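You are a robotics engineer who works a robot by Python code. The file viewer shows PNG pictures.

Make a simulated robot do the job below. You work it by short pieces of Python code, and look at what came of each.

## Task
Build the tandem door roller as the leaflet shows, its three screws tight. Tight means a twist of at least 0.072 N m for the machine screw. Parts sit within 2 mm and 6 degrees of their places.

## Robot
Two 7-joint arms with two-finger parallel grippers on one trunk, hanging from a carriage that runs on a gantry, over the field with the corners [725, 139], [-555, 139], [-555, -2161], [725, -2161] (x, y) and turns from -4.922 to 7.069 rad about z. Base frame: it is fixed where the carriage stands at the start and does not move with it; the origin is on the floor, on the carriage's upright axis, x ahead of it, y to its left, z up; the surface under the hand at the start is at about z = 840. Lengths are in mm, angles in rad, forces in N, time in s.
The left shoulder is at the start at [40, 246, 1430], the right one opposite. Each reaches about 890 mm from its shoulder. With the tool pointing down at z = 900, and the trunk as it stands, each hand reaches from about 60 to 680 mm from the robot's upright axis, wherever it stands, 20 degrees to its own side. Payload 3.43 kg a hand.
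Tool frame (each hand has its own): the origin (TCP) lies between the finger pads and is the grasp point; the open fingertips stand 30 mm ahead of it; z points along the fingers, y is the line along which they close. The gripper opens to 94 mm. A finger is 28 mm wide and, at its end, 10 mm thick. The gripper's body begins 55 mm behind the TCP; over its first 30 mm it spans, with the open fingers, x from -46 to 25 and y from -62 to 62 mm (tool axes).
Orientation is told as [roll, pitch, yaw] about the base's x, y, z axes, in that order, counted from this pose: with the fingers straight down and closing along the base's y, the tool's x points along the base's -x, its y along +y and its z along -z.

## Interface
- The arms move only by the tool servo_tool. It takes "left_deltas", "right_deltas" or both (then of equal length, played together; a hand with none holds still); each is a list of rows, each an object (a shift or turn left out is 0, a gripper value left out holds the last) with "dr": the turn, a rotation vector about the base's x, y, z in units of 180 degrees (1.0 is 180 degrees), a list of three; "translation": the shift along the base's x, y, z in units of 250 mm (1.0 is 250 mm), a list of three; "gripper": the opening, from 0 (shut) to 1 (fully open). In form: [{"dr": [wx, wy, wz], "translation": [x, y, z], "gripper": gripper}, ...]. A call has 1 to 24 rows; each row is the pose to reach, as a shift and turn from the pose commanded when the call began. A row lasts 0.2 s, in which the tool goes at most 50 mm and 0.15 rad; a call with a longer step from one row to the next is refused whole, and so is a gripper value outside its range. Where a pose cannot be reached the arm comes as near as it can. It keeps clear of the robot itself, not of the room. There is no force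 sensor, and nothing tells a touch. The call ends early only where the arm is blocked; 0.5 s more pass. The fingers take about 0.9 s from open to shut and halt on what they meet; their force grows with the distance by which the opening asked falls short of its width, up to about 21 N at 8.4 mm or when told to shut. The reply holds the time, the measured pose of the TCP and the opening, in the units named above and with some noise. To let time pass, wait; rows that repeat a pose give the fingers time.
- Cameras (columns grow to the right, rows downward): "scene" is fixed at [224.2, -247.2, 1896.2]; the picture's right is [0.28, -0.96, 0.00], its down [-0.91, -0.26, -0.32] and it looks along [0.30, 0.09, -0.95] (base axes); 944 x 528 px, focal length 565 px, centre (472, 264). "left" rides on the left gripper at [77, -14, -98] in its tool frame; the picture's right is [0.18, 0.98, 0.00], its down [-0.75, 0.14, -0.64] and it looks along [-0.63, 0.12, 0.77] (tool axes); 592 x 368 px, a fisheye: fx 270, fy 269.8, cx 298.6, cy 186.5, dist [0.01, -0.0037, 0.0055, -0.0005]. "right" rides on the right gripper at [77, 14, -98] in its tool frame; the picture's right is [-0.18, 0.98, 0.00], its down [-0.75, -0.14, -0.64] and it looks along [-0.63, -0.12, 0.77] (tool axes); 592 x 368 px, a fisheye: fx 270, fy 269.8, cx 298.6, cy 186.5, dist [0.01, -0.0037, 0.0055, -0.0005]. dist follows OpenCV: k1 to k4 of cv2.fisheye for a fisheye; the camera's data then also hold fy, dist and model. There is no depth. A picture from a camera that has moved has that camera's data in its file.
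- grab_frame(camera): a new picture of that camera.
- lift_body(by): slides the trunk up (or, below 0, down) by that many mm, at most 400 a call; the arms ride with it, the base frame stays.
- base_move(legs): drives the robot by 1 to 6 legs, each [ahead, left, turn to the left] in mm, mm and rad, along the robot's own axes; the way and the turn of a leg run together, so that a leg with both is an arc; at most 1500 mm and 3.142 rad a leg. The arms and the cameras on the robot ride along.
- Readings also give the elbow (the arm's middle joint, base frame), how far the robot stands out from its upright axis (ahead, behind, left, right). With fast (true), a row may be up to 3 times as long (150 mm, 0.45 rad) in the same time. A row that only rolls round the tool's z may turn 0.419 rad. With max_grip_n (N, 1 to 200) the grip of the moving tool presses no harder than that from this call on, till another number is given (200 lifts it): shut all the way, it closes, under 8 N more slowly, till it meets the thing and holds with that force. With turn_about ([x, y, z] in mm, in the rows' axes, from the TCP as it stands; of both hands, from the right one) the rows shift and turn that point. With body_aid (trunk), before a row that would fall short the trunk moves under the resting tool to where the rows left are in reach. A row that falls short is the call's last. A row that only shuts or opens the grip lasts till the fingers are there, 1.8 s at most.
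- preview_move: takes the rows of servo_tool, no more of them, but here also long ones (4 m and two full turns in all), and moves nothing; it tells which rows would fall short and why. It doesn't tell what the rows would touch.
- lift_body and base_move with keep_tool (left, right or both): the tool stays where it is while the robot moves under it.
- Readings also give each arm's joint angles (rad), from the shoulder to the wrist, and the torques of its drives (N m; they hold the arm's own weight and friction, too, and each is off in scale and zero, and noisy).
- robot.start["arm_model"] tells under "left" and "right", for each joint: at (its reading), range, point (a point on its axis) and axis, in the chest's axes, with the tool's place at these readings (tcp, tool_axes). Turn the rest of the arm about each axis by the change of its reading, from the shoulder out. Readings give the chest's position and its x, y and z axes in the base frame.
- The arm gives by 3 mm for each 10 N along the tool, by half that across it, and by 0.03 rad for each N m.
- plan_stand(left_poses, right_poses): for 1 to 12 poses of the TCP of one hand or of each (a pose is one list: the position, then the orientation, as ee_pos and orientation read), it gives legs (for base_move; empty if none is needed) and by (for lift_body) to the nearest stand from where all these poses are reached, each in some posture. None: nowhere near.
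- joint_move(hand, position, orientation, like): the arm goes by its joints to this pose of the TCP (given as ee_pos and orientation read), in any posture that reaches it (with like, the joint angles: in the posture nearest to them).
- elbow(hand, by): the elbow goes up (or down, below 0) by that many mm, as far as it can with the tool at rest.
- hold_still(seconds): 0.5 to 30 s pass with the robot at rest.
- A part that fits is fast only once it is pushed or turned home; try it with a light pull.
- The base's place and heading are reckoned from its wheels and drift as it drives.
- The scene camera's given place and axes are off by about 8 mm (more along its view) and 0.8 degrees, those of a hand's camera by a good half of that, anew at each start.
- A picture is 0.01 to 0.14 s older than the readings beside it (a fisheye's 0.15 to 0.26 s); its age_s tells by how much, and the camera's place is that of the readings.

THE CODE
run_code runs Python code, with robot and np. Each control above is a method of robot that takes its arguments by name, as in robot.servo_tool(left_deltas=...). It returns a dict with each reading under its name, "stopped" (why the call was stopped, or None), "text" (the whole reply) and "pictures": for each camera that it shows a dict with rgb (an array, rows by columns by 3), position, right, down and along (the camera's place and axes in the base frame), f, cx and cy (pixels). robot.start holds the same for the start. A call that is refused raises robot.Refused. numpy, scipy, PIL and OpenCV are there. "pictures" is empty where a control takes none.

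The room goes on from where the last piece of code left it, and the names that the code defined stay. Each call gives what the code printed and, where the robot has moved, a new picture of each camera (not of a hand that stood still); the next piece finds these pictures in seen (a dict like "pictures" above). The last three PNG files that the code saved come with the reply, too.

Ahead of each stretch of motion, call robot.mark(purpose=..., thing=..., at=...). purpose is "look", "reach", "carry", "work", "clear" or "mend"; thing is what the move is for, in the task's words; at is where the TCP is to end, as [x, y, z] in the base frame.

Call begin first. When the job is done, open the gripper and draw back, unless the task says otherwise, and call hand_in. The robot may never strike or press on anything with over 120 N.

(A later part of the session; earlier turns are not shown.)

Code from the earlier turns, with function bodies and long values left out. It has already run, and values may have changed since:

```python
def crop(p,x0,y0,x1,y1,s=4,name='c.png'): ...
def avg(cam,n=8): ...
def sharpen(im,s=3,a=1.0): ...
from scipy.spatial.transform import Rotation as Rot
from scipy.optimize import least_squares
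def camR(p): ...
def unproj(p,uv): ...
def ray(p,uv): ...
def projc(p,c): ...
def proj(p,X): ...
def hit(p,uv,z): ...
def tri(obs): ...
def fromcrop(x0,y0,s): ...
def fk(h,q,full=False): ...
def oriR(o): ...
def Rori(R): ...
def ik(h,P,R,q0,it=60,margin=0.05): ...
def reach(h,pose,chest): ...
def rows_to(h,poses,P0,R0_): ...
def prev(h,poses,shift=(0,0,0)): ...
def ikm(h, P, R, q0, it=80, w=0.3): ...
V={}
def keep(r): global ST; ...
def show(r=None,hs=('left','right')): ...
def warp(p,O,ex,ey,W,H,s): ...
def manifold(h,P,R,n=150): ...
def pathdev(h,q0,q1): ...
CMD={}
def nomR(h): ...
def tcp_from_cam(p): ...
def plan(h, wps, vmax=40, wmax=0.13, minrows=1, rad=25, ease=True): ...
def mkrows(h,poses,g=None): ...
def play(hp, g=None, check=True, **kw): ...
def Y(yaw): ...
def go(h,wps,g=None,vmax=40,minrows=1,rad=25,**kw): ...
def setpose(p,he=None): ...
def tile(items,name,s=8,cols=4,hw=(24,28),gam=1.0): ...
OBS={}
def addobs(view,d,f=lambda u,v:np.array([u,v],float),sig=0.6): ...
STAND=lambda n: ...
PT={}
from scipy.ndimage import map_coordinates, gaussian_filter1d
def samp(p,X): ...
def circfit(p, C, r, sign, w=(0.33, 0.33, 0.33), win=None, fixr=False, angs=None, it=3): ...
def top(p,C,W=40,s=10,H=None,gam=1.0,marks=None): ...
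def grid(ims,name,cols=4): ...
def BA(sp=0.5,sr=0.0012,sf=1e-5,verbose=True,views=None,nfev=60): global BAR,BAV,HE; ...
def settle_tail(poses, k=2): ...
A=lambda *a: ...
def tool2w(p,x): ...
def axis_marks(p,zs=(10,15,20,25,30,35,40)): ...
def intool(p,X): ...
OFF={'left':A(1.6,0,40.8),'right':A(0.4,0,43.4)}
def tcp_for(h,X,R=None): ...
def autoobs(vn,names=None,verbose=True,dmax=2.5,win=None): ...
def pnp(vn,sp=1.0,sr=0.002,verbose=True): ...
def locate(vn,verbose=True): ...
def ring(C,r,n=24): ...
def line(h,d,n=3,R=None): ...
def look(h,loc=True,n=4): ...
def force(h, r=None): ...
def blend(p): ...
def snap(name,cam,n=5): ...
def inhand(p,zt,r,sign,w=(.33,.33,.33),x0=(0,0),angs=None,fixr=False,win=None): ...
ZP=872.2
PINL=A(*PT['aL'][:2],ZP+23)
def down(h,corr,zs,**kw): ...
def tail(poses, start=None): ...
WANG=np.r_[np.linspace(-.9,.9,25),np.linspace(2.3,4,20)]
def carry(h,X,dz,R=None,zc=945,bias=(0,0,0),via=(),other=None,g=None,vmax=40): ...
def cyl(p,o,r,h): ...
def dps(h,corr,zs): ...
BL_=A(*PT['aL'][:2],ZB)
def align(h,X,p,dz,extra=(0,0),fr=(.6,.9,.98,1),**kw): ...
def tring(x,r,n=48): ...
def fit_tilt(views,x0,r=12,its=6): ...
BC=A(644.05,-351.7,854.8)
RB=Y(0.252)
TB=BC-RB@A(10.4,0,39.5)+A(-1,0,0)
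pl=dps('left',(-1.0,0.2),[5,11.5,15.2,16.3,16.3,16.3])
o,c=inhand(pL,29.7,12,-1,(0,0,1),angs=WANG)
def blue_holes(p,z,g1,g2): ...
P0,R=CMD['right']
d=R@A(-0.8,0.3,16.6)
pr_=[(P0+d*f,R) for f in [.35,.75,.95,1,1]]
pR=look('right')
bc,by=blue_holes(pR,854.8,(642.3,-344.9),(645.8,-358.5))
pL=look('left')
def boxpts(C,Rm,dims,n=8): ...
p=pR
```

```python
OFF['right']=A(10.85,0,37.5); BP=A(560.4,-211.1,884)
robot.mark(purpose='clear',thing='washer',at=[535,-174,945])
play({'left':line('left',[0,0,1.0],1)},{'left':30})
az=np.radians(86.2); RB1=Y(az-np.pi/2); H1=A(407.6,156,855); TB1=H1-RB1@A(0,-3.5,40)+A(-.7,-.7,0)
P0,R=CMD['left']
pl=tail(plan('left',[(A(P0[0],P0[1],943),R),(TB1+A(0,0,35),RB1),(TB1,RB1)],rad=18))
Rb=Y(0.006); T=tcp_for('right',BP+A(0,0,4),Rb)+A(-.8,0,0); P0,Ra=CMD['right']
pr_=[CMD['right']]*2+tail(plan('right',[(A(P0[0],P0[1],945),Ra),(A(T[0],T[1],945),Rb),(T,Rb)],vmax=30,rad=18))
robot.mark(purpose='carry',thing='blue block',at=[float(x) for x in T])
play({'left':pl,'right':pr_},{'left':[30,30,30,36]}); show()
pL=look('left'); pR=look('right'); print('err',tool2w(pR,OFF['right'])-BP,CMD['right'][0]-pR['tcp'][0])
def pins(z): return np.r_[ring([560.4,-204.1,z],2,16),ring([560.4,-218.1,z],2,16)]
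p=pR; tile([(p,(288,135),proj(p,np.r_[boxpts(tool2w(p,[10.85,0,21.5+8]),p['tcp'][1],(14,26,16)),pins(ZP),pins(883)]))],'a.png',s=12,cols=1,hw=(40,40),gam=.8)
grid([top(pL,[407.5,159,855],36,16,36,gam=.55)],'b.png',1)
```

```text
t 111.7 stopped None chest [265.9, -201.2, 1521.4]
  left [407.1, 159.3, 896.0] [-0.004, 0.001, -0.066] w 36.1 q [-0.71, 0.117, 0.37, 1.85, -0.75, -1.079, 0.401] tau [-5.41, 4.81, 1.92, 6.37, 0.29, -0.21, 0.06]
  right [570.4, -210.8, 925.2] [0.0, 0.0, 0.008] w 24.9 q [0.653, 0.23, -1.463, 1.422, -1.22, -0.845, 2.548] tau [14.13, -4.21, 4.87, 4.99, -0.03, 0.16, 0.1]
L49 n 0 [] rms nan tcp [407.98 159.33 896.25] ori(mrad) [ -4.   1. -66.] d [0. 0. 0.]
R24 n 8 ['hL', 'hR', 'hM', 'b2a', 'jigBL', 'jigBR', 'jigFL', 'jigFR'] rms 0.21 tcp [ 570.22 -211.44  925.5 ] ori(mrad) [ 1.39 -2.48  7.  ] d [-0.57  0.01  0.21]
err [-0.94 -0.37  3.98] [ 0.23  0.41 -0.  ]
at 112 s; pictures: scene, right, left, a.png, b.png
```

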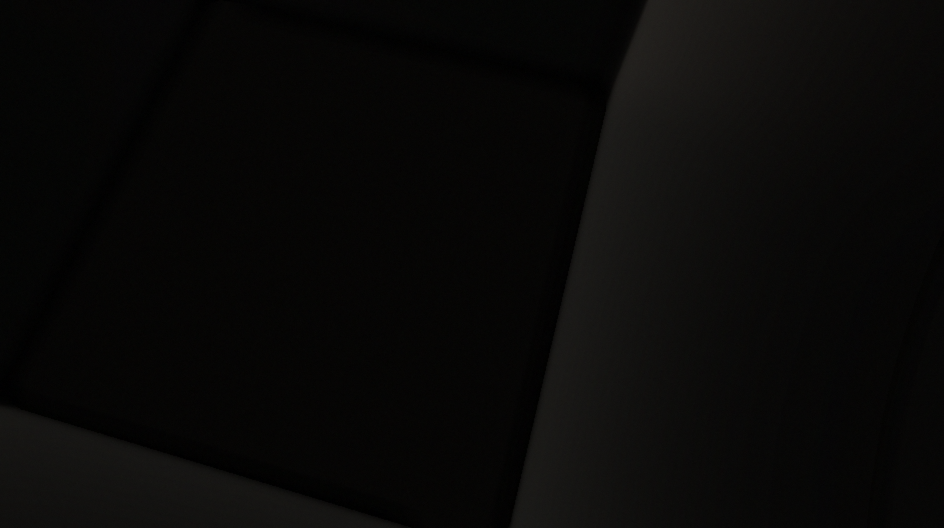

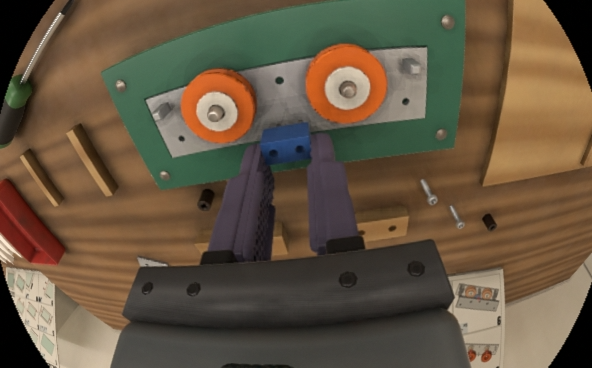

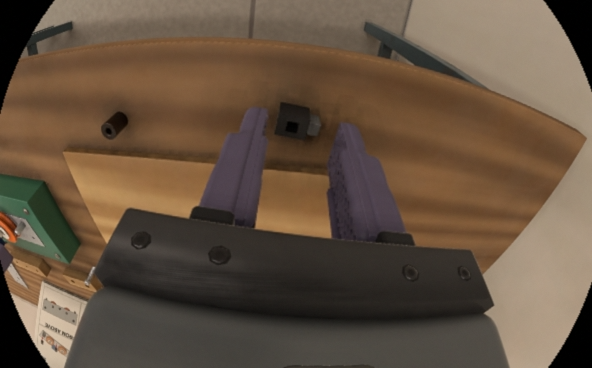

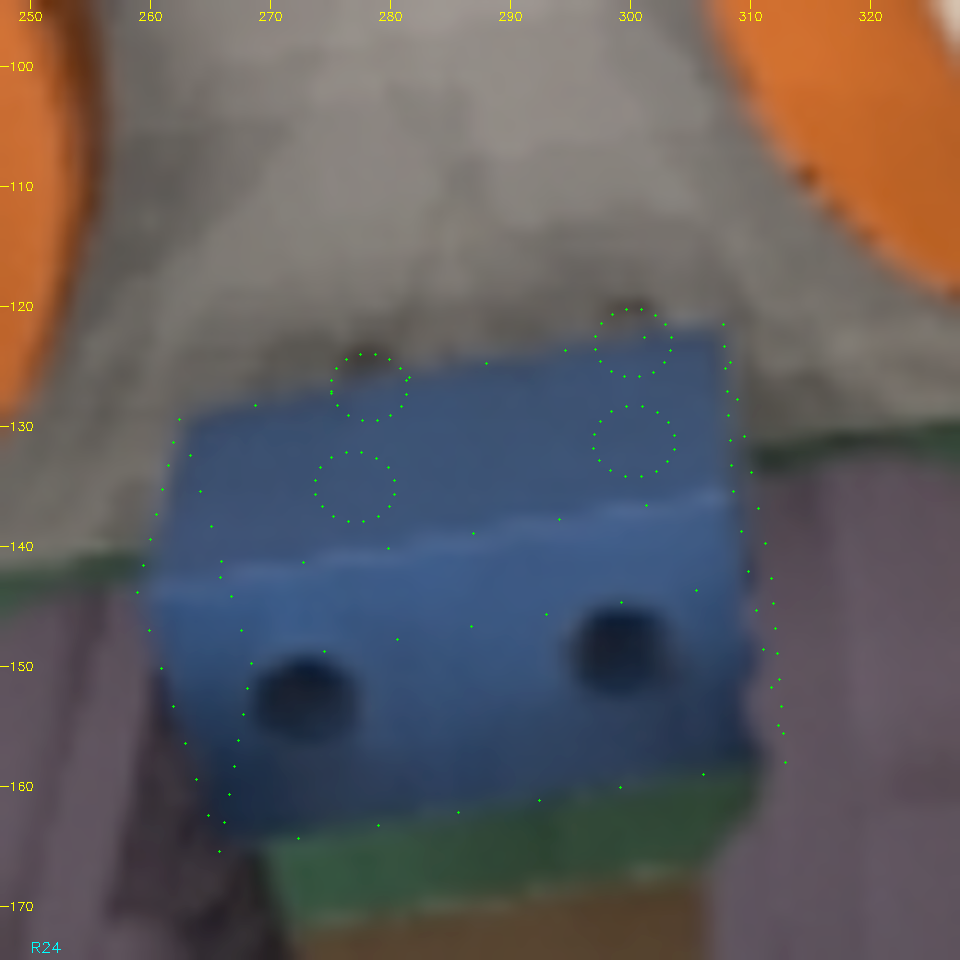

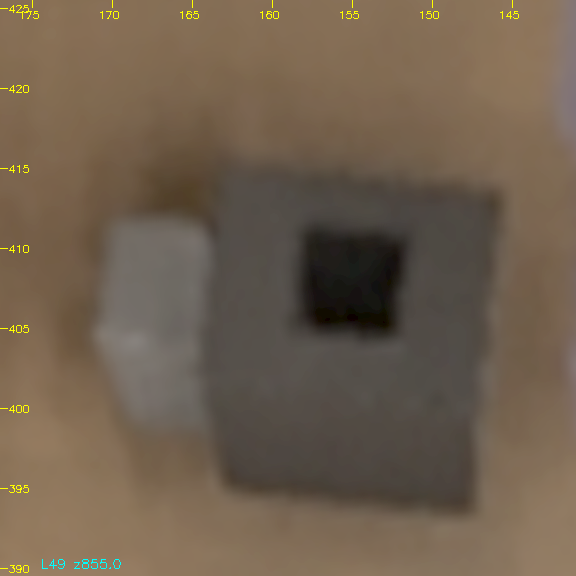

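```python
robot.mark(purpose='carry',thing='blue block',at=[571,-211,910])
pr_=dps('right',(0.7,0.35),[1.5,2.5,2.8,2.8,2.8])
pl=dps('left',(0.1,-1.0),[7,14.5,18.2,19.2,19.2])
play({'left':pl,'right':pr_},{'left':[36,36,34,34,0]}); show()
pL=look('left'); pR=look('right'); print('err',tool2w(pR,OFF['right'])-BP,CMD['right'][0]-pR['tcp'][0])
def sqfit(p,C,Rm,a,w=(.33,.33,.33),sign=1,it=3,b=None):
    # square/rect outline (half sides a,b along Rm x,y) -> centre, turn
    b=b or a; C=np.array(C,float); yaw=0
    for k in range(it):
        Rz=Rot.from_euler('z',yaw).as_matrix()@Rm; ex,ey=Rz[:,0],Rz[:,1]; rows=[];rhs=[]
        for n,t,hn,ht in [(ex,ey,a,b),(-ex,ey,a,b),(ey,ex,b,a),(-ey,ex,b,a)]:
            for s in np.linspace(-.6,.6,7)*ht:
                rr=np.linspace(-1.5,1.5,31); S=samp(p,C+t*s+n*(hn+rr[:,None]))@np.array(w); G=sign*np.gradient(gaussian_filter1d(S,2)); Wt=np.clip(G-.6*G.max(),0,None)
                e=(Wt*rr).sum()/Wt.sum(); X=t*s+n*hn; rows.append([n[0],n[1],np.cross([0,0,1],X)@n,1]); rhs.append(e)
        x=least_squares(lambda x:np.array(rows)@x-rhs,np.zeros(4),loss='cauchy',f_scale=.2).x; C[:2]+=x[:2]; yaw+=x[2]
    return C,yaw,x[3]
zt=pL['tcp'][0][2]-854.9
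C,yw,gr=sqfit(pL,tool2w(pL,[0,-3.3,zt]),pL['tcp'][1],3.2); print('hole in tool',intool(pL,C),yw,gr)
hb=intool(pL,C)
tile([(pL,(298,135),proj(pL,boxpts(tool2w(pL,hb+A(0,0,8)),pL['tcp'][1],(14,18,16))))],'a.png',s=12,cols=1,hw=(36,36),gam=.55)
```

```text
t 113.3 stopped None chest [265.7, -201.2, 1521.4]
  left [406.3, 158.8, 875.7] [-0.004, 0.003, -0.066] w 24.0 q [-0.698, 0.147, 0.318, 1.784, -0.661, -1.04, 0.363] tau [-4.81, 4.74, 2.25, 6.38, 0.24, -0.31, 0.12]
  right [571.2, -209.7, 923.1] [0.001, 0.001, 0.006] w 24.9 q [0.653, 0.227, -1.464, 1.408, -1.21, -0.84, 2.536] tau [14.51, -3.22, 5.4, 4.47, 0.18, -0.22, 0.09]
L50 n 0 [] rms nan tcp [407.38 158.93 876.27] ori(mrad) [ -4.   3. -66.] d [0. 0. 0.]
R25 n 8 ['hL', 'hR', 'hM', 'b2a', 'jigBL', 'jigBR', 'jigFL', 'jigFR'] rms 0.21 tcp [ 570.93 -211.02  922.82] ori(mrad) [1.16 0.22 6.56] d [-0.95 -0.07 -0.04]
err [-0.32  0.05  1.32] [ 0.22  0.34 -0.12]
hole in tool [-0.94 -3.23 21.36] 0.015180967873132296 0.13671611304247844
at 113 s; pictures: scene, left, a.png
```

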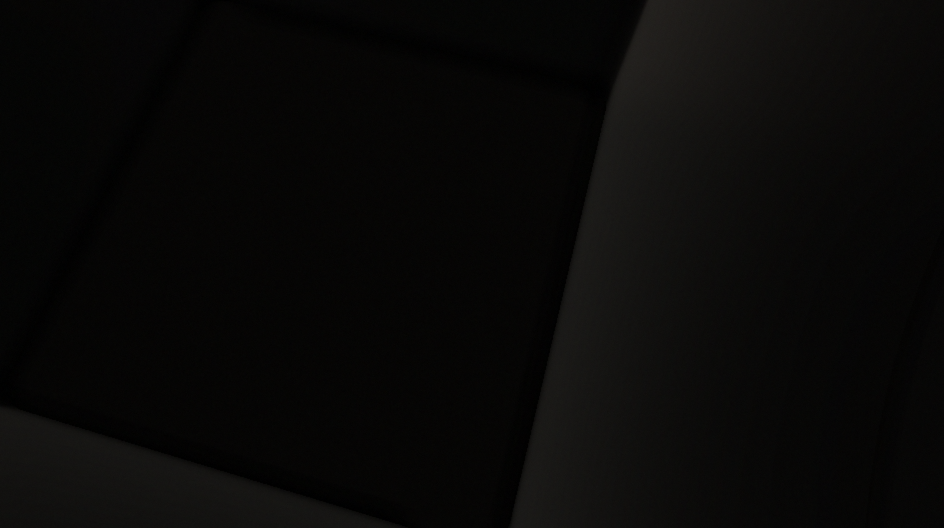

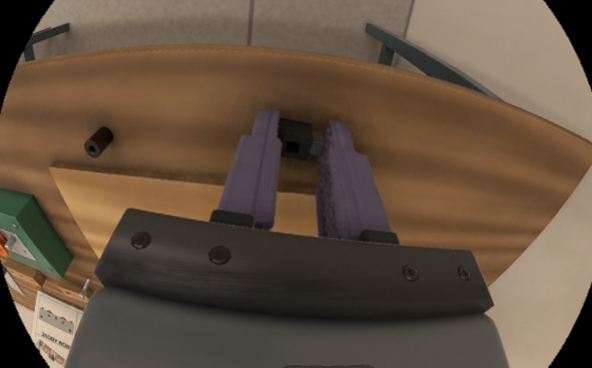

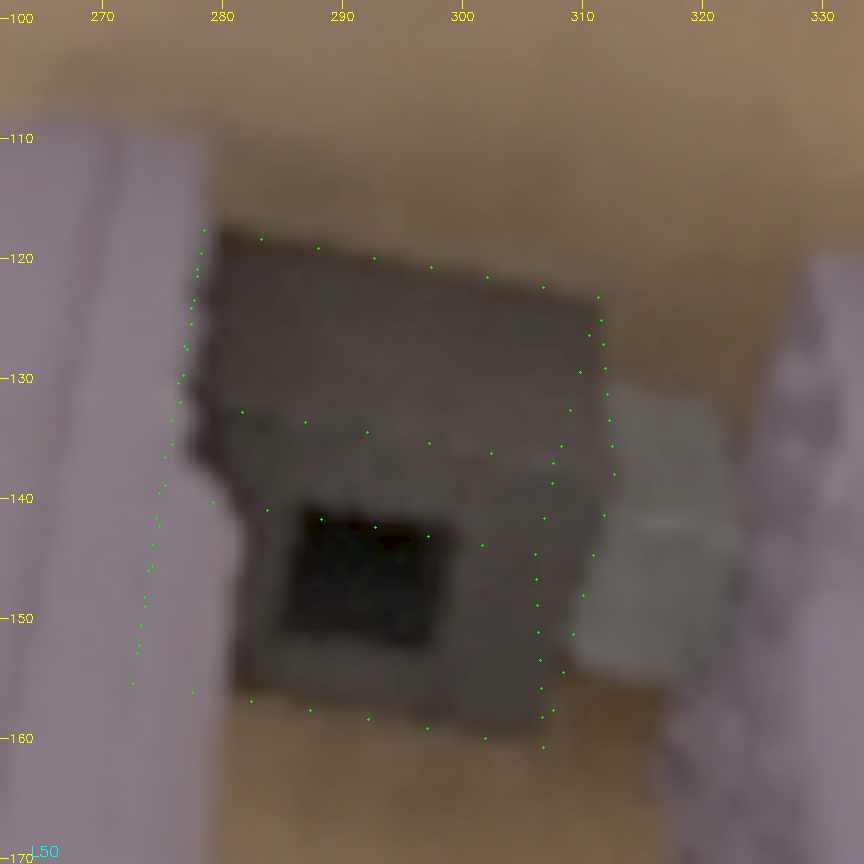

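```python
OFF['left']=A(hb[0],hb[1],hb[2]+16)
robot.mark(purpose='work',thing='blue block',at=[571.2,-211,909.7])
down('right',(0.1,0),[1,2.3,4,7,11,14,15.6,15.6]); show(hs=['right'])
pR=look('right'); print('err',tool2w(pR,OFF['right'])-A(560.4,-211.1,ZP),CMD['right'][0]-pR['tcp'][0])
p=pR; tile([(p,(288,135),proj(p,np.r_[boxpts(tool2w(p,[10.85,0,21.5+8]),p['tcp'][1],(14,26,16))]))],'a.png',s=8,cols=1,hw=(60,45),gam=.8)
```

```text
t 115.0 stopped None chest [265.5, -201.5, 1521.5]
  right [570.3, -211.1, 911.6] [0.001, 0.008, 0.007] w 24.9 q [0.646, 0.218, -1.477, 1.368, -1.161, -0.829, 2.487] tau [14.25, -3.22, 4.69, 2.78, 0.97, -0.56, 0.06]
R26 n 6 ['hL', 'hR', 'hM', 'jigBL', 'jigFL', 'jigFR'] rms 0.21 tcp [ 571.08 -211.28  910.44] ori(mrad) [1.35 7.57 6.96] d [-0.36 -0.1  -0.86]
err [-0.45 -0.21  0.82] [ 0.17  0.6  -3.34]
at 115 s; pictures: scene, right, a.png
```

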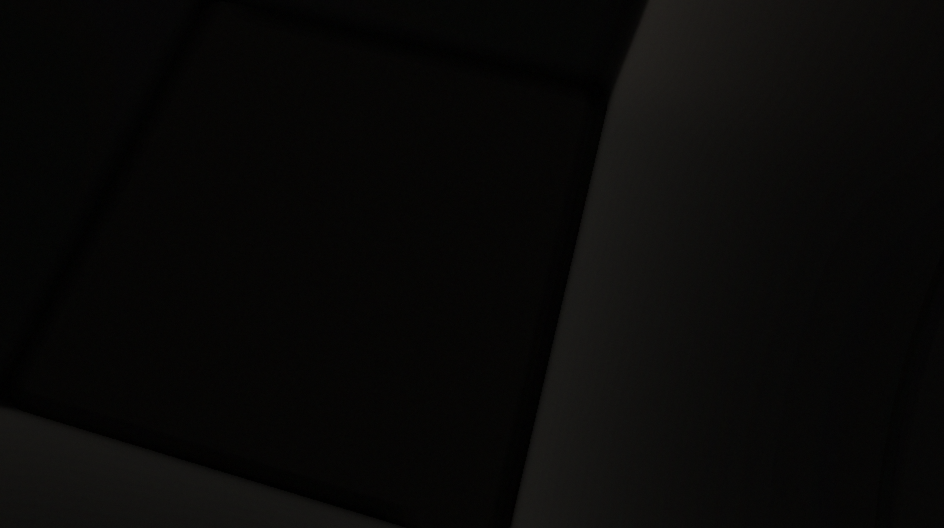

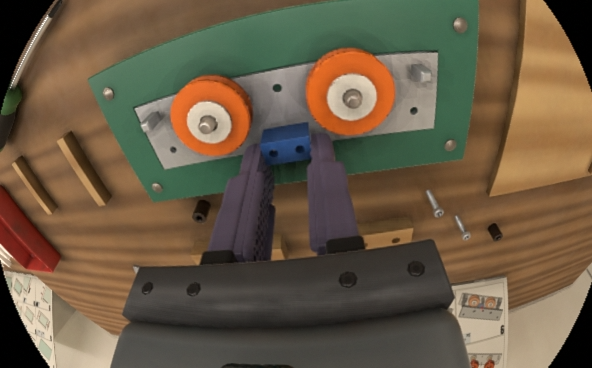

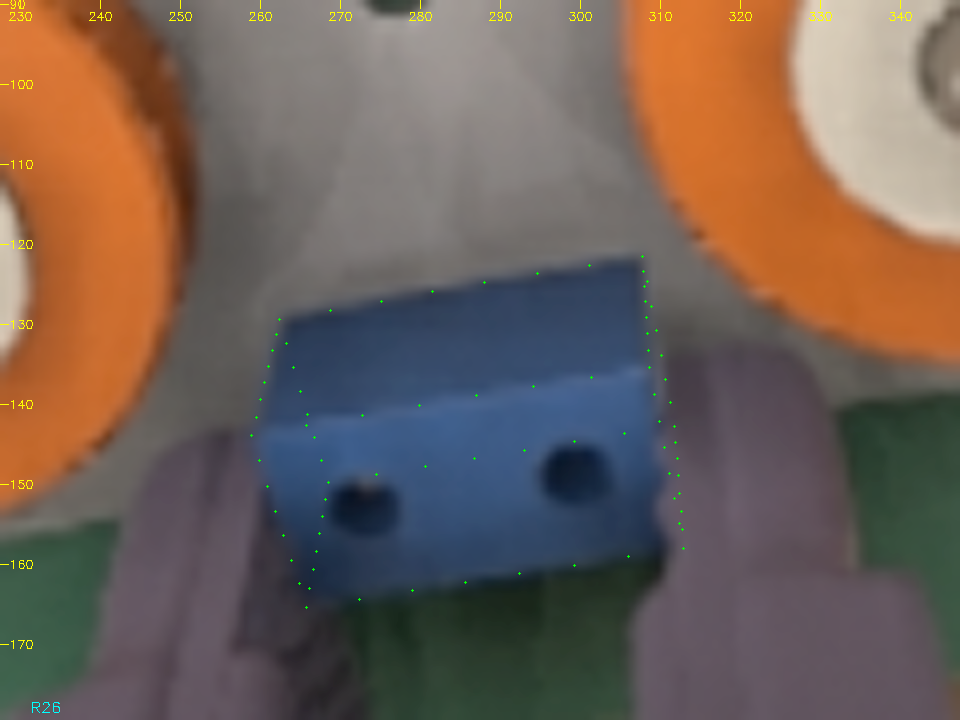

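```python
def split_pnp(p,groups=(('hL','hR','hM'),('jigBL','jigBR','jigFL','jigFR'))):
    for g in groups:
        ks=[k for k in g if (p['name'],k) in OBS]
        if ks: print('  ',{k:OBS[(p['name'],k)][0].round(1).tolist() for k in ks})
pA=pR
robot.mark(purpose='work',thing='blue block: press and light pull',at=[571.2,-211,912])
play({'right':dps('right',(0,0),[1.5,2.2,2.2])}); show(hs=['right']); pB=look('right')
play({'right':dps('right',(0,0),[-5,-8,-8.5,-8.5])}); show(hs=['right']); pR=look('right'); print(CMD['right'][0])
for p in [pA,pB,pR]: split_pnp(p)
tile([(pB,(288,125)),(pR,(288,125))],'a.png',s=8,cols=2,hw=(48,50),gam=.8)
```

```text
t 115.7 stopped None chest [265.6, -201.6, 1521.6]
  right [570.4, -211.0, 911.5] [0.001, 0.009, 0.009] w 24.9 q [0.646, 0.216, -1.475, 1.363, -1.164, -0.827, 2.487] tau [13.22, -2.34, 4.72, 0.76, 1.55, -0.78, 0.06]
R27 n 6 ['hL', 'hR', 'hM', 'jigBR', 'jigFL', 'jigFR'] rms 0.23 tcp [ 571.11 -211.15  910.51] ori(mrad) [0.1  8.36 8.73] d [-0.61  0.12 -0.62]
t 116.6 stopped None chest [265.6, -201.2, 1521.2]
  right [571.0, -210.0, 911.6] [0.0, 0.003, 0.005] w 24.9 q [0.644, 0.222, -1.473, 1.375, -1.166, -0.836, 2.492] tau [15.8, -4.15, 6.26, 4.21, 0.51, -0.3, -0.02]
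R28 n 7 ['hL', 'hR', 'hM', 'jigBL', 'jigBR', 'jigFL', 'jigFR'] rms 0.22 tcp [ 570.88 -211.09  911.08] ori(mrad) [-0.39  2.74  6.07] d [-0.99  0.13 -0.61]
[ 571.25 -210.68  913.4 ]
   {'hL': [413.4, 110.4], 'hR': [172.7, 149.4], 'hM': [276.7, 87.6]}
   {'jigBL': [450.0, 144.7], 'jigFL': [459.8, 24.8], 'jigFR': [107.8, 93.3]}
   {'hL': [413.3, 110.6], 'hR': [172.7, 149.0], 'hM': [276.7, 87.6]}
   {'jigBR': [156.7, 187.0], 'jigFL': [459.8, 25.0], 'jigFR': [108.0, 93.1]}
   {'hL': [413.0, 110.1], 'hR': [172.9, 149.0], 'hM': [276.5, 87.4]}
   {'jigBL': [449.5, 144.2], 'jigBR': [157.2, 186.7], 'jigFL': [459.3, 24.6], 'jigFR': [108.1, 93.2]}
at 117 s; pictures: scene, a.png
```

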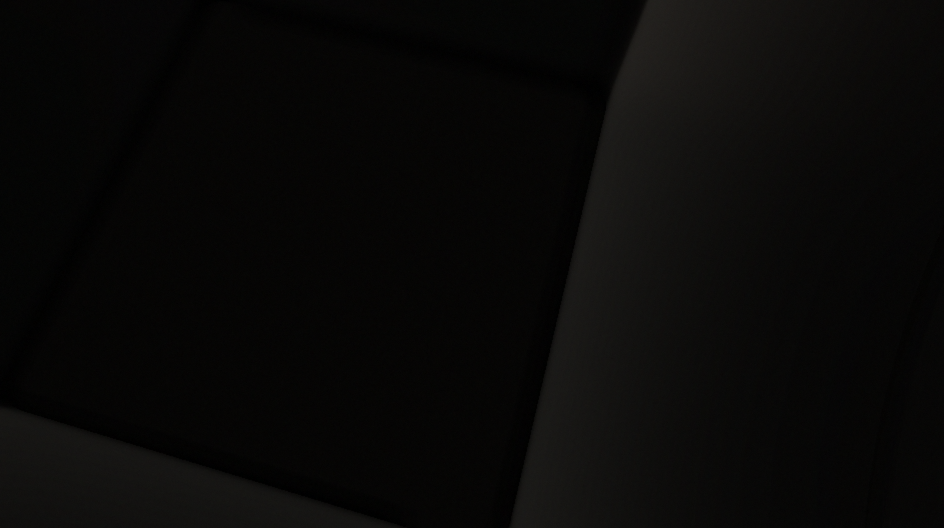

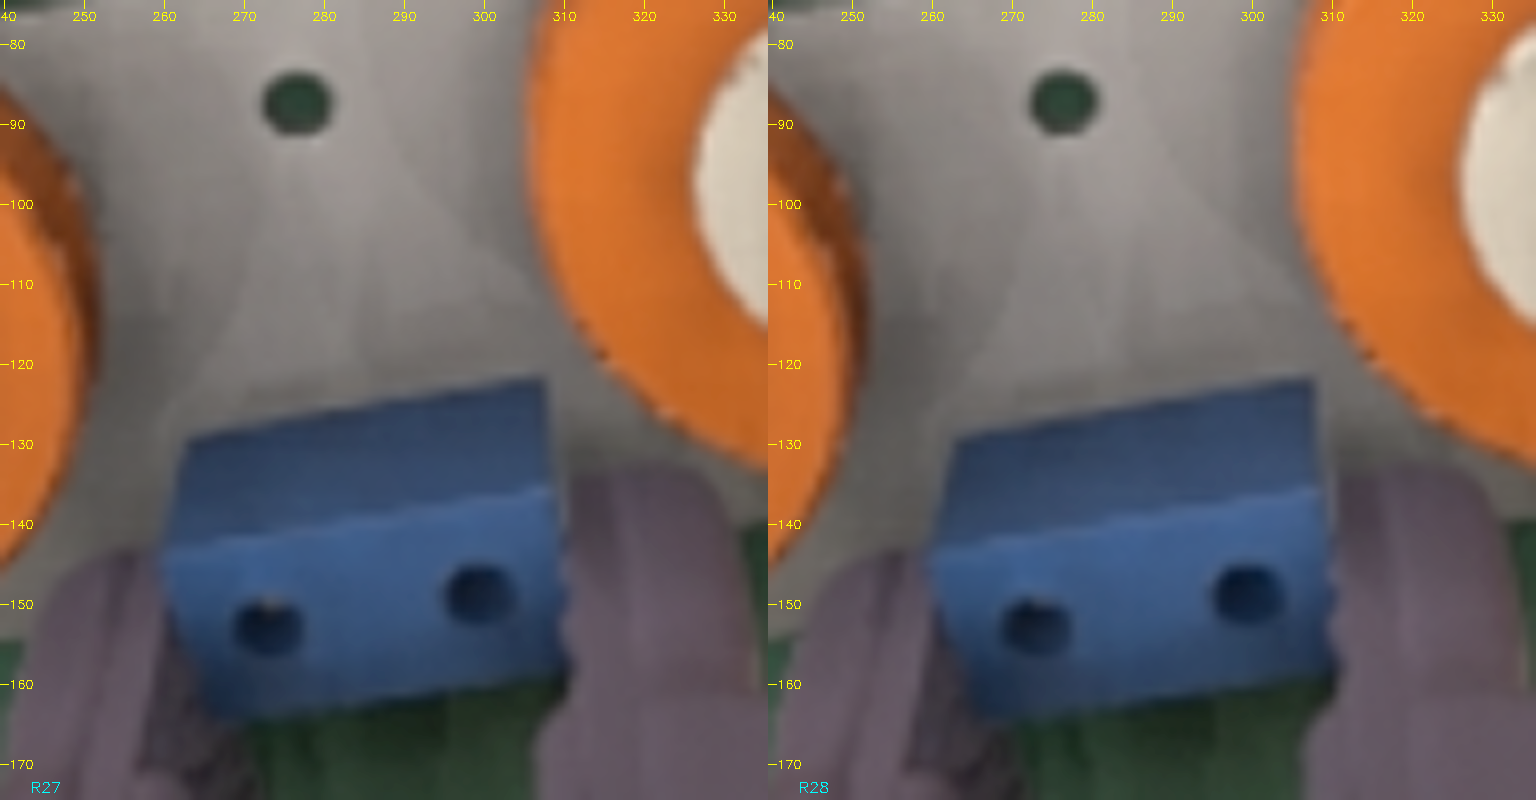

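```python
pC=pR
play({'right':dps('right',(0,0),[-1.8,-2.3,-2.3,-2.3])}); show(hs=['right']); pR=look('right'); print(CMD['right'][0])
for p in [pC,pR]: split_pnp(p)
tile([(pC,(288,125)),(pR,(288,125))],'a.png',s=8,cols=2,hw=(48,50),gam=.8)
```

```text
t 117.5 stopped None chest [265.7, -201.2, 1521.4]
  right [571.0, -210.3, 915.6] [0.0, 0.001, 0.005] w 24.9 q [0.644, 0.223, -1.47, 1.384, -1.175, -0.84, 2.501] tau [15.25, -4.3, 6.06, 4.8, 0.19, -0.11, 0.06]
R29 n 6 ['hL', 'hR', 'hM', 'jigBR', 'jigFL', 'jigFR'] rms 0.24 tcp [ 570.84 -210.88  914.37] ori(mrad) [-0.11  1.21  6.08] d [-0.76  0.19 -0.63]
[ 571.25 -210.68  915.7 ]
   {'hL': [413.0, 110.1], 'hR': [172.9, 149.0], 'hM': [276.5, 87.4]}
   {'jigBL': [449.5, 144.2], 'jigBR': [157.2, 186.7], 'jigFL': [459.3, 24.6], 'jigFR': [108.1, 93.2]}
   {'hL': [410.6, 107.7], 'hR': [174.5, 146.4], 'hM': [276.6, 85.6]}
   {'jigBR': [158.4, 184.0], 'jigFL': [455.9, 23.6], 'jigFR': [110.7, 91.4]}
at 118 s; pictures: scene, a.png
```

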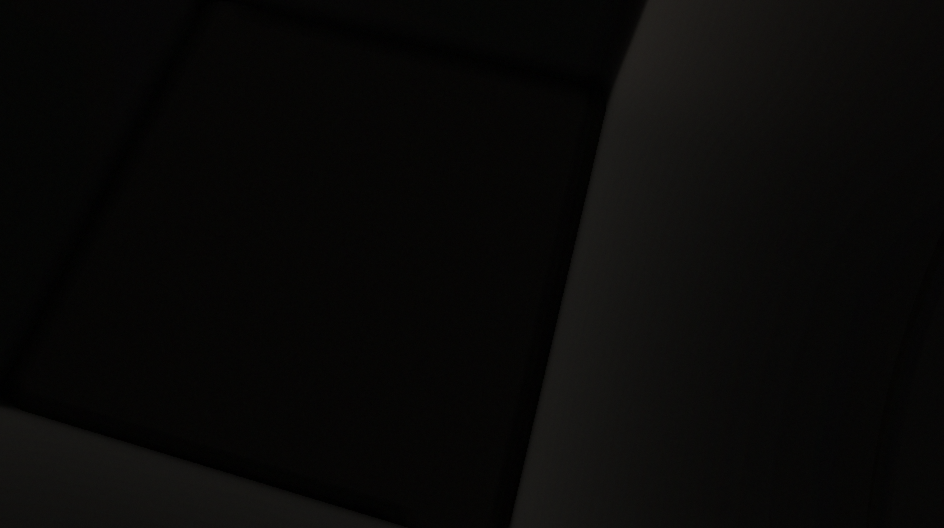

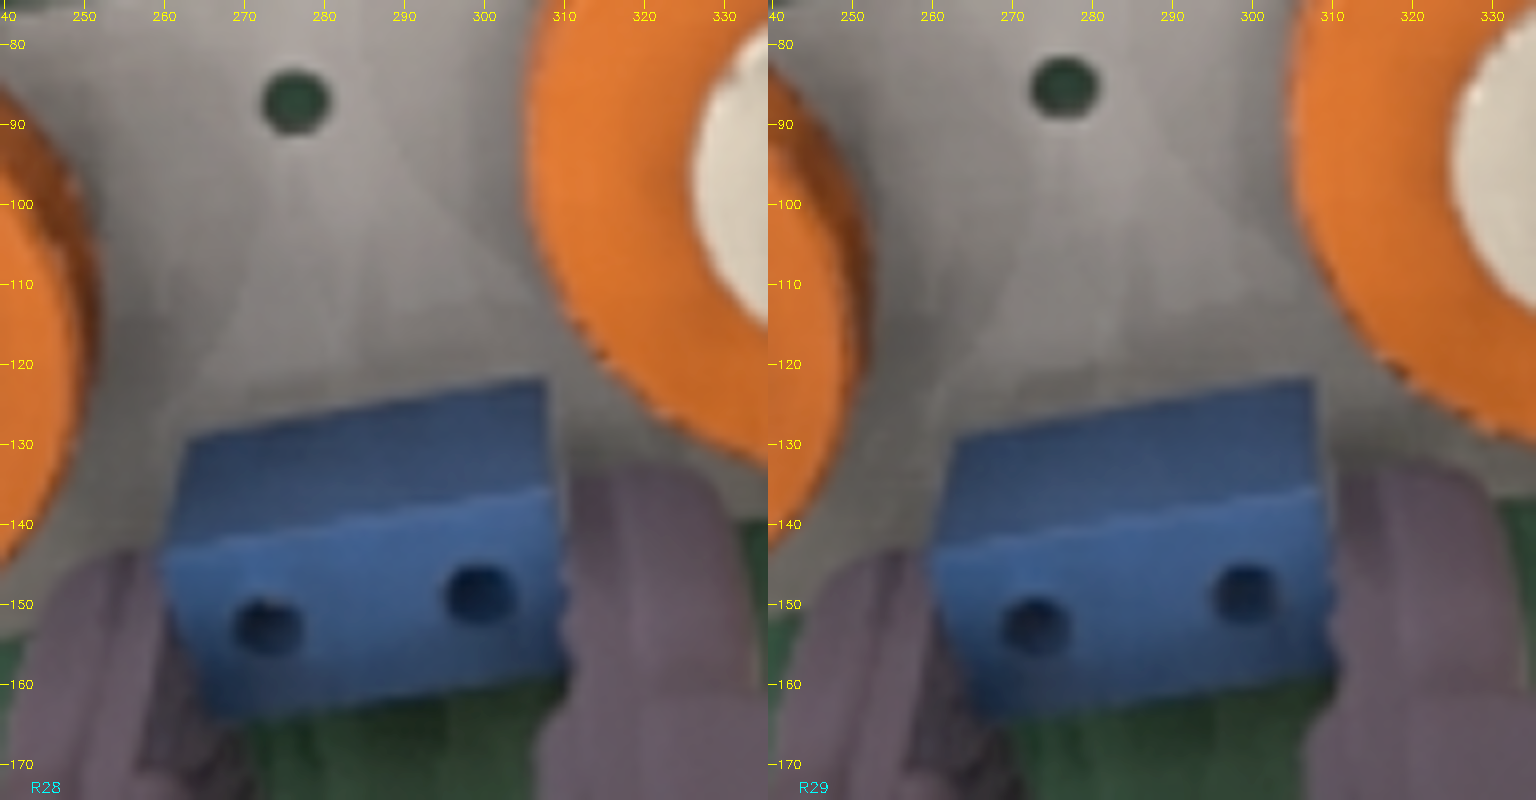

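```python
robot.mark(purpose='work',thing='blue block',at=[571.2,-211,910])
play({'right':dps('right',(0,0),[4,7,8.5,7,6])},{'right':[0,0,0,0,31]}); show(hs=['right']); pR=look('right')
for vn in ['R7','R8','R21','R22','R23']:
    p=V[vn]; c=circfit(p,[631.9,-305.3,855],2.4,1); c2=circfit(p,[631.9,-305.3,855],5,1,w=(1,0,0)); print(vn,c['C'],c['r'],c['inl'],c2['C'],c2['r'],c2['inl'])
grid([top(V[v],[630,-305,855],30,13,30,gam=.5) for v in ['R7','R21','R23','L43']],'a.png',4)
```

```text
t 119.3 stopped None chest [266.3, -201.9, 1520.8]
  right [572.5, -209.9, 909.8] [0.0, 0.001, 0.007] w 31.1 q [0.658, 0.22, -1.496, 1.372, -1.152, -0.82, 2.499] tau [12.98, -3.52, 5.33, 5.43, 0.06, 0.16, 0.02]
R30 n 6 ['hL', 'hR', 'hM', 'jigBR', 'jigFL', 'jigFR'] rms 0.23 tcp [ 572.39 -210.83  909.6 ] ori(mrad) [0.23 0.92 7.5 ] d [-0.93  0.2  -0.43]
R7 [ 632.07 -305.75  855.  ] 2.5734655835453584 0.9583333333333334 [ 632.2 -305.7  855. ] 6.559928417445187 0.6805555555555556
R8 [ 632.02 -305.79  855.  ] 2.5958555261581466 0.9583333333333334 [ 633.14 -303.81  855.  ] 4.6573435171415705 0.5833333333333334
R21 [ 632.19 -305.65  855.  ] 2.610197256792049 0.8333333333333334 [ 633.1  -303.77  855.  ] 4.454755291336603 0.5972222222222222
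R22 [ 632.11 -306.03  855.  ] 2.735940335642208 0.6805555555555556 [ 632.44 -303.94  855.  ] 4.779984985884939 0.4166666666666667
R23 [ 631.9  -305.77  855.  ] 2.650197298992277 0.8888888888888888 [ 632.31 -305.12  855.  ] 6.024971940916479 0.4722222222222222
at 119 s; pictures: scene, right, a.png
```

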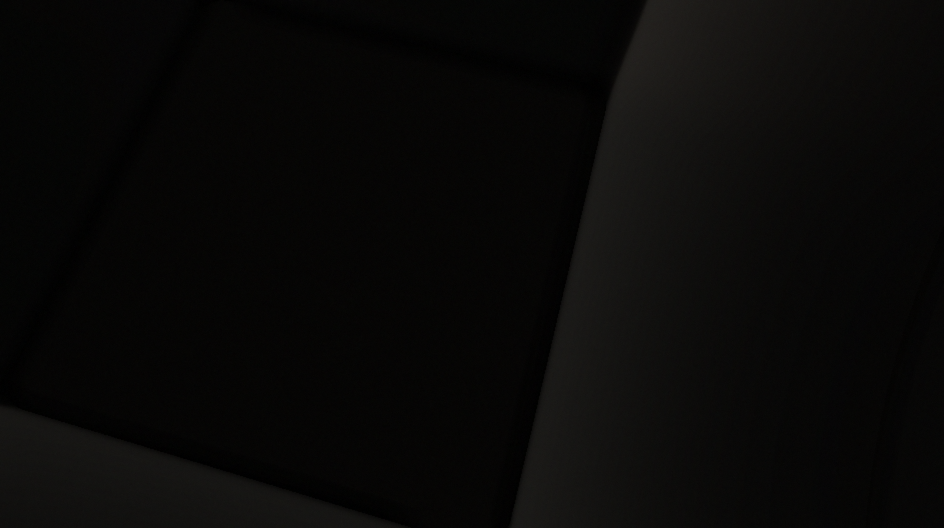

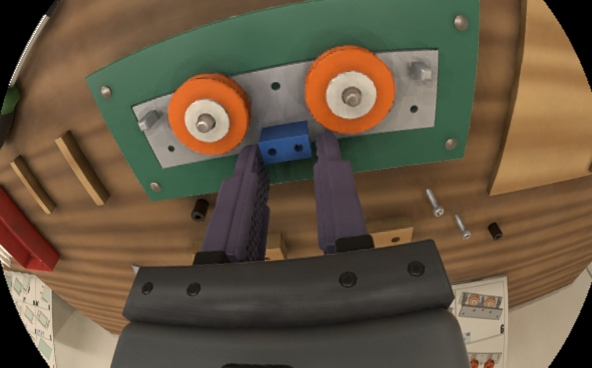

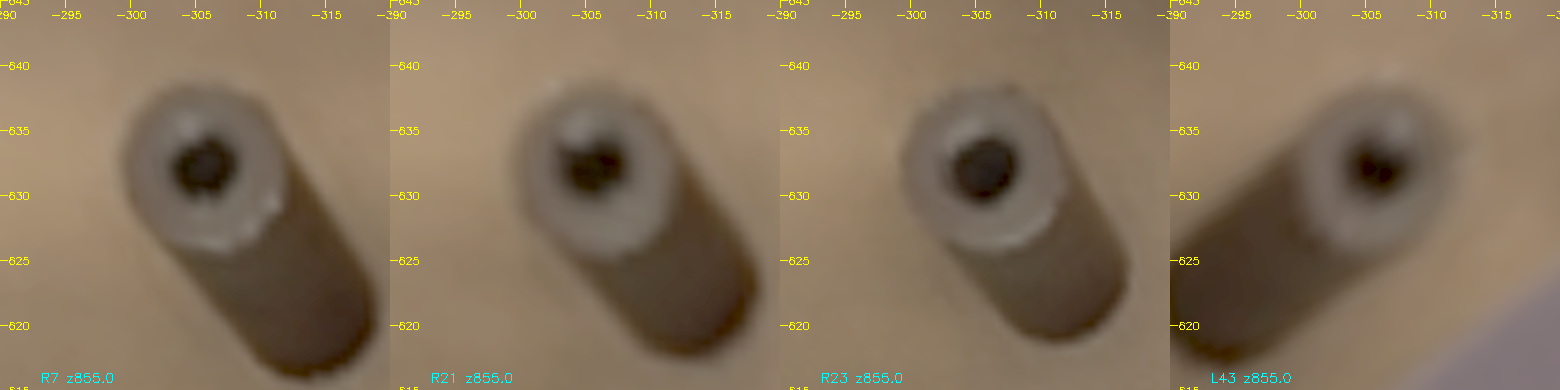

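```python
S2=A(632.1,-305.7,855.3); T=S2-Y(0)@A(8,0,39)+A(-.5,0,0); P0,R=CMD['right']
robot.mark(purpose='reach',thing='spacer',at=[float(x) for x in T])
play({'right':tail(plan('right',[(A(P0[0],P0[1],935),R),(T+A(0,0,35),Y(0)),(T,Y(0))],vmax=30,rad=15))},{'right':[31,31,31,22]}); show(hs=['right'])
pR=look('right'); c=circfit(pR,S2,2.6,1); print(c['C'],c['r'],c['inl'],intool(pR,c['C']))
o=intool(pR,c['C']); assert c['inl']>.6 and abs(o[1])<3
P0,R=CMD['right']; d=R@A(o[0]-8,o[1],o[2]-22)
play({'right':[(P0+d*f,R) for f in [.4,.8,.96,1,1]]},{'right':[22,22,20,20,0]}); show(hs=['right'])
pR=look('right'); zt=pR['tcp'][0][2]-855.3; o,c=inhand(pR,zt,2.6,1,x0=(8,0))
tile([(pR,(288,145),proj(pR,cyl(pR,A(o[0],0,zt+16.3),6,16.3)))],'a.png',s=12,cols=1,hw=(32,32),gam=.55)
```

```text
t 121.4 stopped None chest [266.5, -200.8, 1519.8]
  right [641.1, -305.8, 894.6] [0.004, 0.001, -0.002] w 22.2 q [0.709, 0.394, -1.459, 1.307, -1.045, -0.667, 2.255] tau [14.76, -0.5, 5.5, 4.4, 0.03, 0.15, 0.15]
R31 n 5 ['b2a', 'b2b', 'b3a', 'b3c', 'jigBR'] rms 0.05 tcp [ 641.16 -306.36  894.34] ori(mrad) [ 2.77  0.72 -1.91] d [-0.87 -0.05  0.4 ]
[ 631.7  -305.61  855.3 ] 2.7502093841562836 0.7222222222222222 [ 9.43  0.62 39.05]
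t 123.0 stopped None chest [266.5, -200.7, 1519.8]
  right [637.7, -305.2, 876.4] [0.004, 0.003, -0.004] w 11.6 q [0.691, 0.372, -1.473, 1.248, -0.99, -0.656, 2.208] tau [15.01, -1.12, 5.78, 3.82, -0.04, 0.08, 0.07]
R32 n 4 ['b2a', 'b2b', 'b3a', 'jigBR'] rms 0.08 tcp [ 638.64 -305.34  876.49] ori(mrad) [ 2.75  2.32 -4.45] d [-0.57  0.07  0.44]
inhand [ 6.91  0.19 21.19] r 2.66 mad 0.22 inl 0.75
at 123 s; pictures: scene, right, a.png
```

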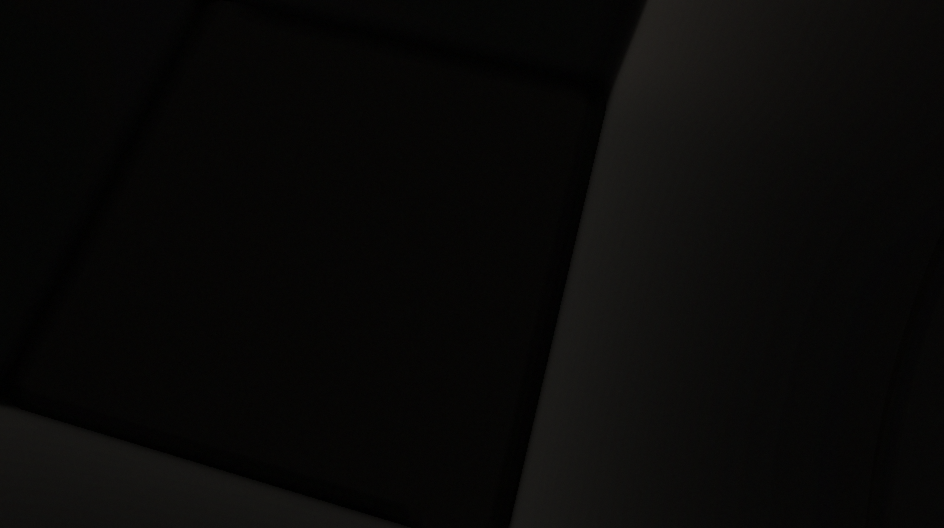

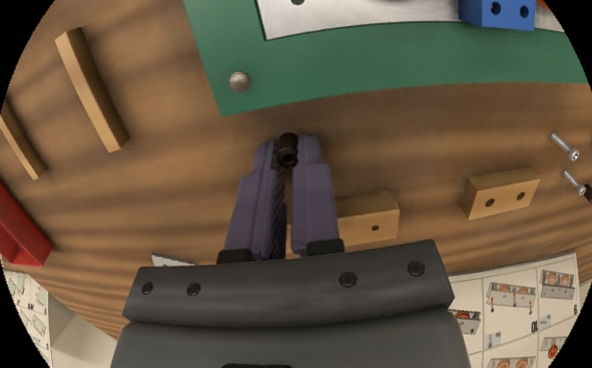

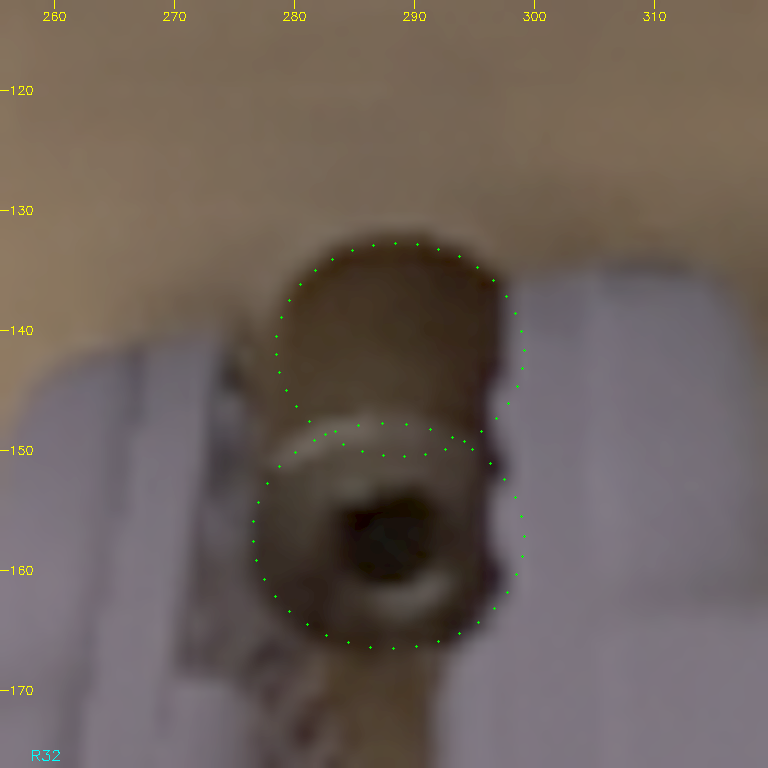

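```python
OFF['right']=A(6.9,0,37.7)
POL=A(529.5,-136.1,886.2); POR=A(529.5,-286.1,886.2)
P0,R=CMD['right']; pr_=plan('right',[(A(P0[0],P0[1],935),R),(A(610,-430,945),Y(-.1))],vmax=30,rad=20)
robot.mark(purpose='carry',thing='brush holder',at=[526,-137,910])
pL,e=carry('left',POL,4,R=Y(np.pi/2-0.004),bias=(-.7,-.5,0),zc=945,other={'right':pr_})
def post(C): return boxpts(A(C[0],C[1],ZP+6.5),np.eye(3),(6,6,13))
p=pL; tile([(p,(298,130),proj(p,np.r_[boxpts(tool2w(p,OFF['left']-A(0,0,8)),p['tcp'][1],(14,18,16)),post(POL)]))],'a.png',s=12,cols=1,hw=(36,36),gam=.6)
```

```text
t 127.2 stopped None chest [266.5, -200.7, 1520.0]
  left [526.3, -136.9, 928.8] [0.002, 0.002, 1.567] w 24.0 q [-0.243, 0.152, -0.724, 1.749, 0.429, -1.457, 1.873] tau [1.59, -2.66, -0.55, 8.4, 0.21, -0.19, 0.07]
  right [611.2, -428.6, 945.1] [-0.001, -0.001, -0.098] w 11.6 q [0.66, 0.78, -1.365, 1.672, -1.101, -0.646, 2.334] tau [13.1, 4.34, 5.99, 3.91, 0.0, 0.17, 0.02]
L51 n 4 ['hL', 'b2a', 'b2b', 'jigBL'] rms 0.14 tcp [ 527.54 -137.82  929.19] ori(mrad) [   0.03    2.34 1567.76] d [ 1.16 -1.34  0.98]
err [ 1.27 -0.87  5.63] cmd-vis [-1.97  0.29 -1.63]
at 127 s; pictures: scene, right, left, a.png
```

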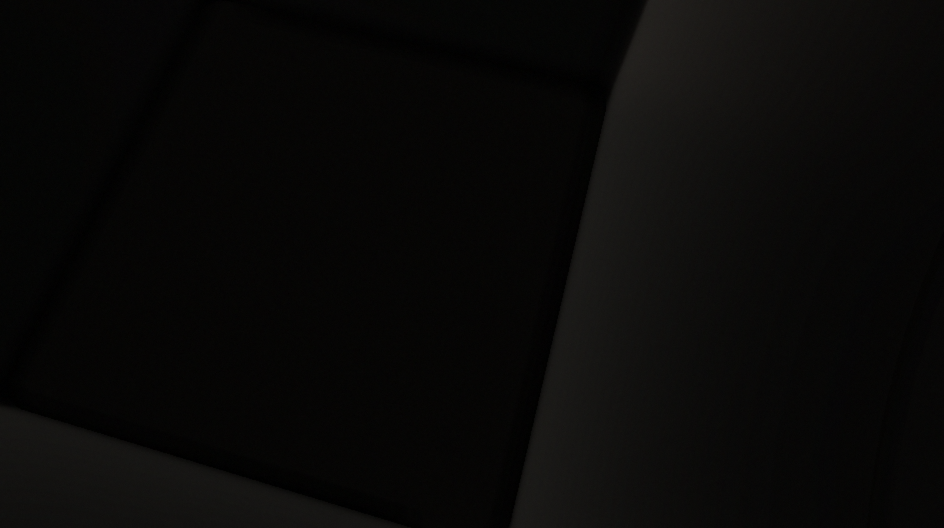

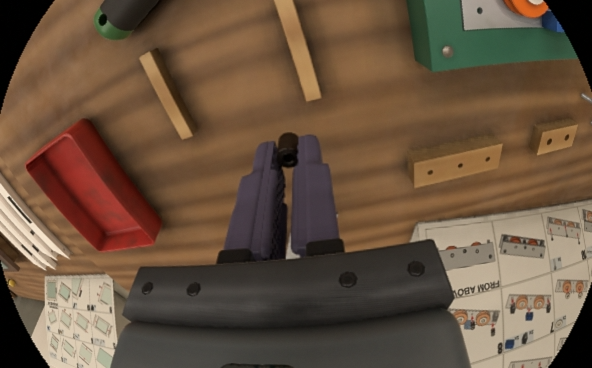

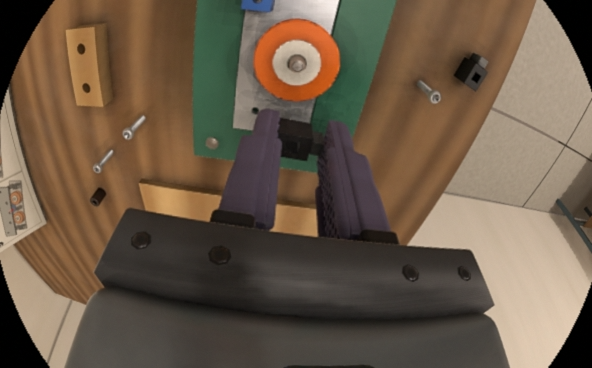

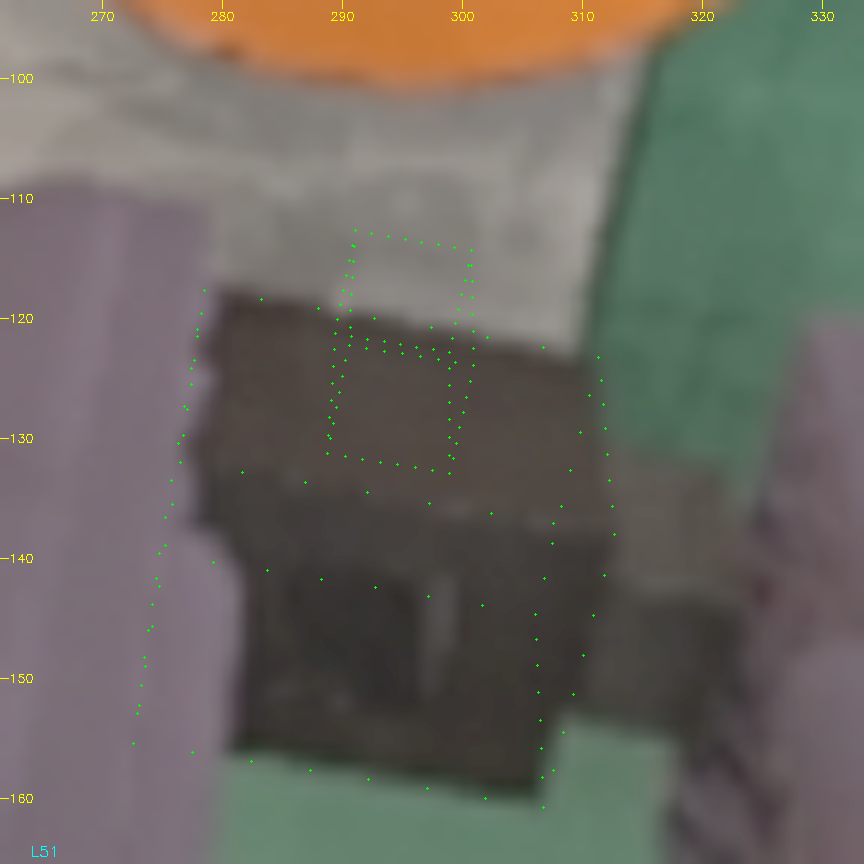

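```python
def addfeat(n,X0,r,sg,w,views,sig=.3):
    PT[n]=np.array(X0,float)
    for it in range(2):
        obs=[]
        for vn in views:
            c=circfit(V[vn],PT[n],r,sg,w=w)
            if c and c['inl']>.55: obs.append((V[vn],proj(V[vn],c['C']))); 
            if it and c: print('  ',n,vn,c['C'],'r %.2f inl %.2f'%(c['r'],c['inl']))
        PT[n],e=tri(obs)
    print(n,PT[n],e)
addfeat('scr1',[442.3,-170.2,866],4.2,-1,(0,0,1),['L26','L27','L39','L40','L47','L48','R15','R16','R17'])
addfeat('whL',[535.5,-175,886.4],22,-1,(1,0,-1),['R24','R25','R26','R30','L51'])
addfeat('waL',[535.5,-175,888.8],12,-1,(0,0,1),['R24','R25','R26','R30','L51'])
addfeat('waR',[535.5,-247,888.8],12,-1,(0,0,1),['R24','R25','R26','R30','L47','L48'])
p=V['L51']
for n,r,w in [('scr1',4.2,(0,0,1)),('waL',12,(0,0,1))]:
    c=circfit(p,PT[n],r,-1,w=w); print(n,c['C']-PT[n],c['r'],c['inl'])
tile([(p,proj(p,PINL),proj(p,np.r_[ring(PINL,3),ring(PT['waL'],12,48),ring(PT['whL'],22,48)]))],'a.png',s=9,cols=1,hw=(50,50),gam=.8)
```

```text
scr1 L26 [ 442.69 -170.13  866.93] r 4.29 inl 0.81
   scr1 L27 [ 442.66 -170.25  866.93] r 4.25 inl 0.78
   scr1 L39 [ 442.6  -169.71  866.93] r 3.96 inl 0.93
   scr1 L40 [ 442.67 -169.91  866.93] r 3.93 inl 0.96
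   scr1 L47 [ 442.68 -169.68  866.93] r 4.05 inl 0.97
   scr1 L48 [ 442.54 -169.88  866.93] r 3.94 inl 1.00
   scr1 R15 [ 442.73 -170.34  866.93] r 4.14 inl 0.75
   scr1 R16 [ 443.44 -169.5   866.93] r 4.48 inl 0.78
   scr1 R17 [ 442.21 -169.86  866.93] r 4.23 inl 0.85
scr1 [ 442.63 -169.93  866.93] [array([0.3, 0. ]), array([0.5, 0.2]), array([0.1, 0.3]), array([-0.,  0.]), array([-0. ,  0.3]), array([0.1, 0.1]), array([ 0.6, -0.2]), array([-0.5, -0.9]), array([-0.1,  0.5])]
   whL R24 [ 535.8  -174.73  886.17] r 21.90 inl 0.74
   whL R25 [ 535.81 -174.67  886.17] r 21.86 inl 0.76
   whL R26 [ 535.9  -174.66  886.17] r 21.84 inl 0.81
   whL R30 [ 535.86 -174.63  886.17] r 21.83 inl 0.75
   whL L51 [ 535.83 -174.73  886.17] r 21.93 inl 0.93
whL [ 535.84 -174.69  886.17] [array([0.1, 0.1]), array([-0. ,  0.1]), array([-0.1, -0.1]), array([-0.1, -0. ]), array([-0. ,  0.1])]
   waL R24 [ 535.73 -174.98  889.26] r 12.00 inl 0.97
   waL R25 [ 535.69 -174.98  889.26] r 11.98 inl 0.93
   waL R26 [ 535.8  -174.93  889.26] r 11.95 inl 0.92
   waL R30 [ 535.76 -174.93  889.26] r 11.93 inl 0.92
   waL L51 [ 535.78 -174.85  889.26] r 11.93 inl 0.99
waL [ 535.75 -174.94  889.26] [array([0.1, 0. ]), array([0.1, 0.1]), array([-0. , -0.1]), array([-0., -0.]), array([ 0.1, -0.2])]
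   waR R24 [ 535.58 -246.92  889.17] r 11.98 inl 1.00
   waR R25 [ 535.59 -246.84  889.17] r 11.96 inl 0.96
   waR R26 [ 535.64 -246.81  889.17] r 11.92 inl 1.00
   waR R30 [ 535.59 -246.75  889.17] r 11.93 inl 0.96
   waR L47 [ 535.18 -246.46  889.17] r 12.14 inl 0.57
   waR L48 [ 535.28 -246.54  889.17] r 12.12 inl 0.49
waR [ 535.51 -246.78  889.17] [array([ 0.2, -0.2]), array([ 0.1, -0.2]), array([-0. , -0.2]), array([-0.1, -0.1]), array([0.4, 0.4])]
scr1 [-0.27  0.21  0.  ] 4.018108801660161 0.8472222222222222
waL [0.03 0.09 0.  ] 11.934233643203616 0.9861111111111112
at 127 s; pictures: a.png
```

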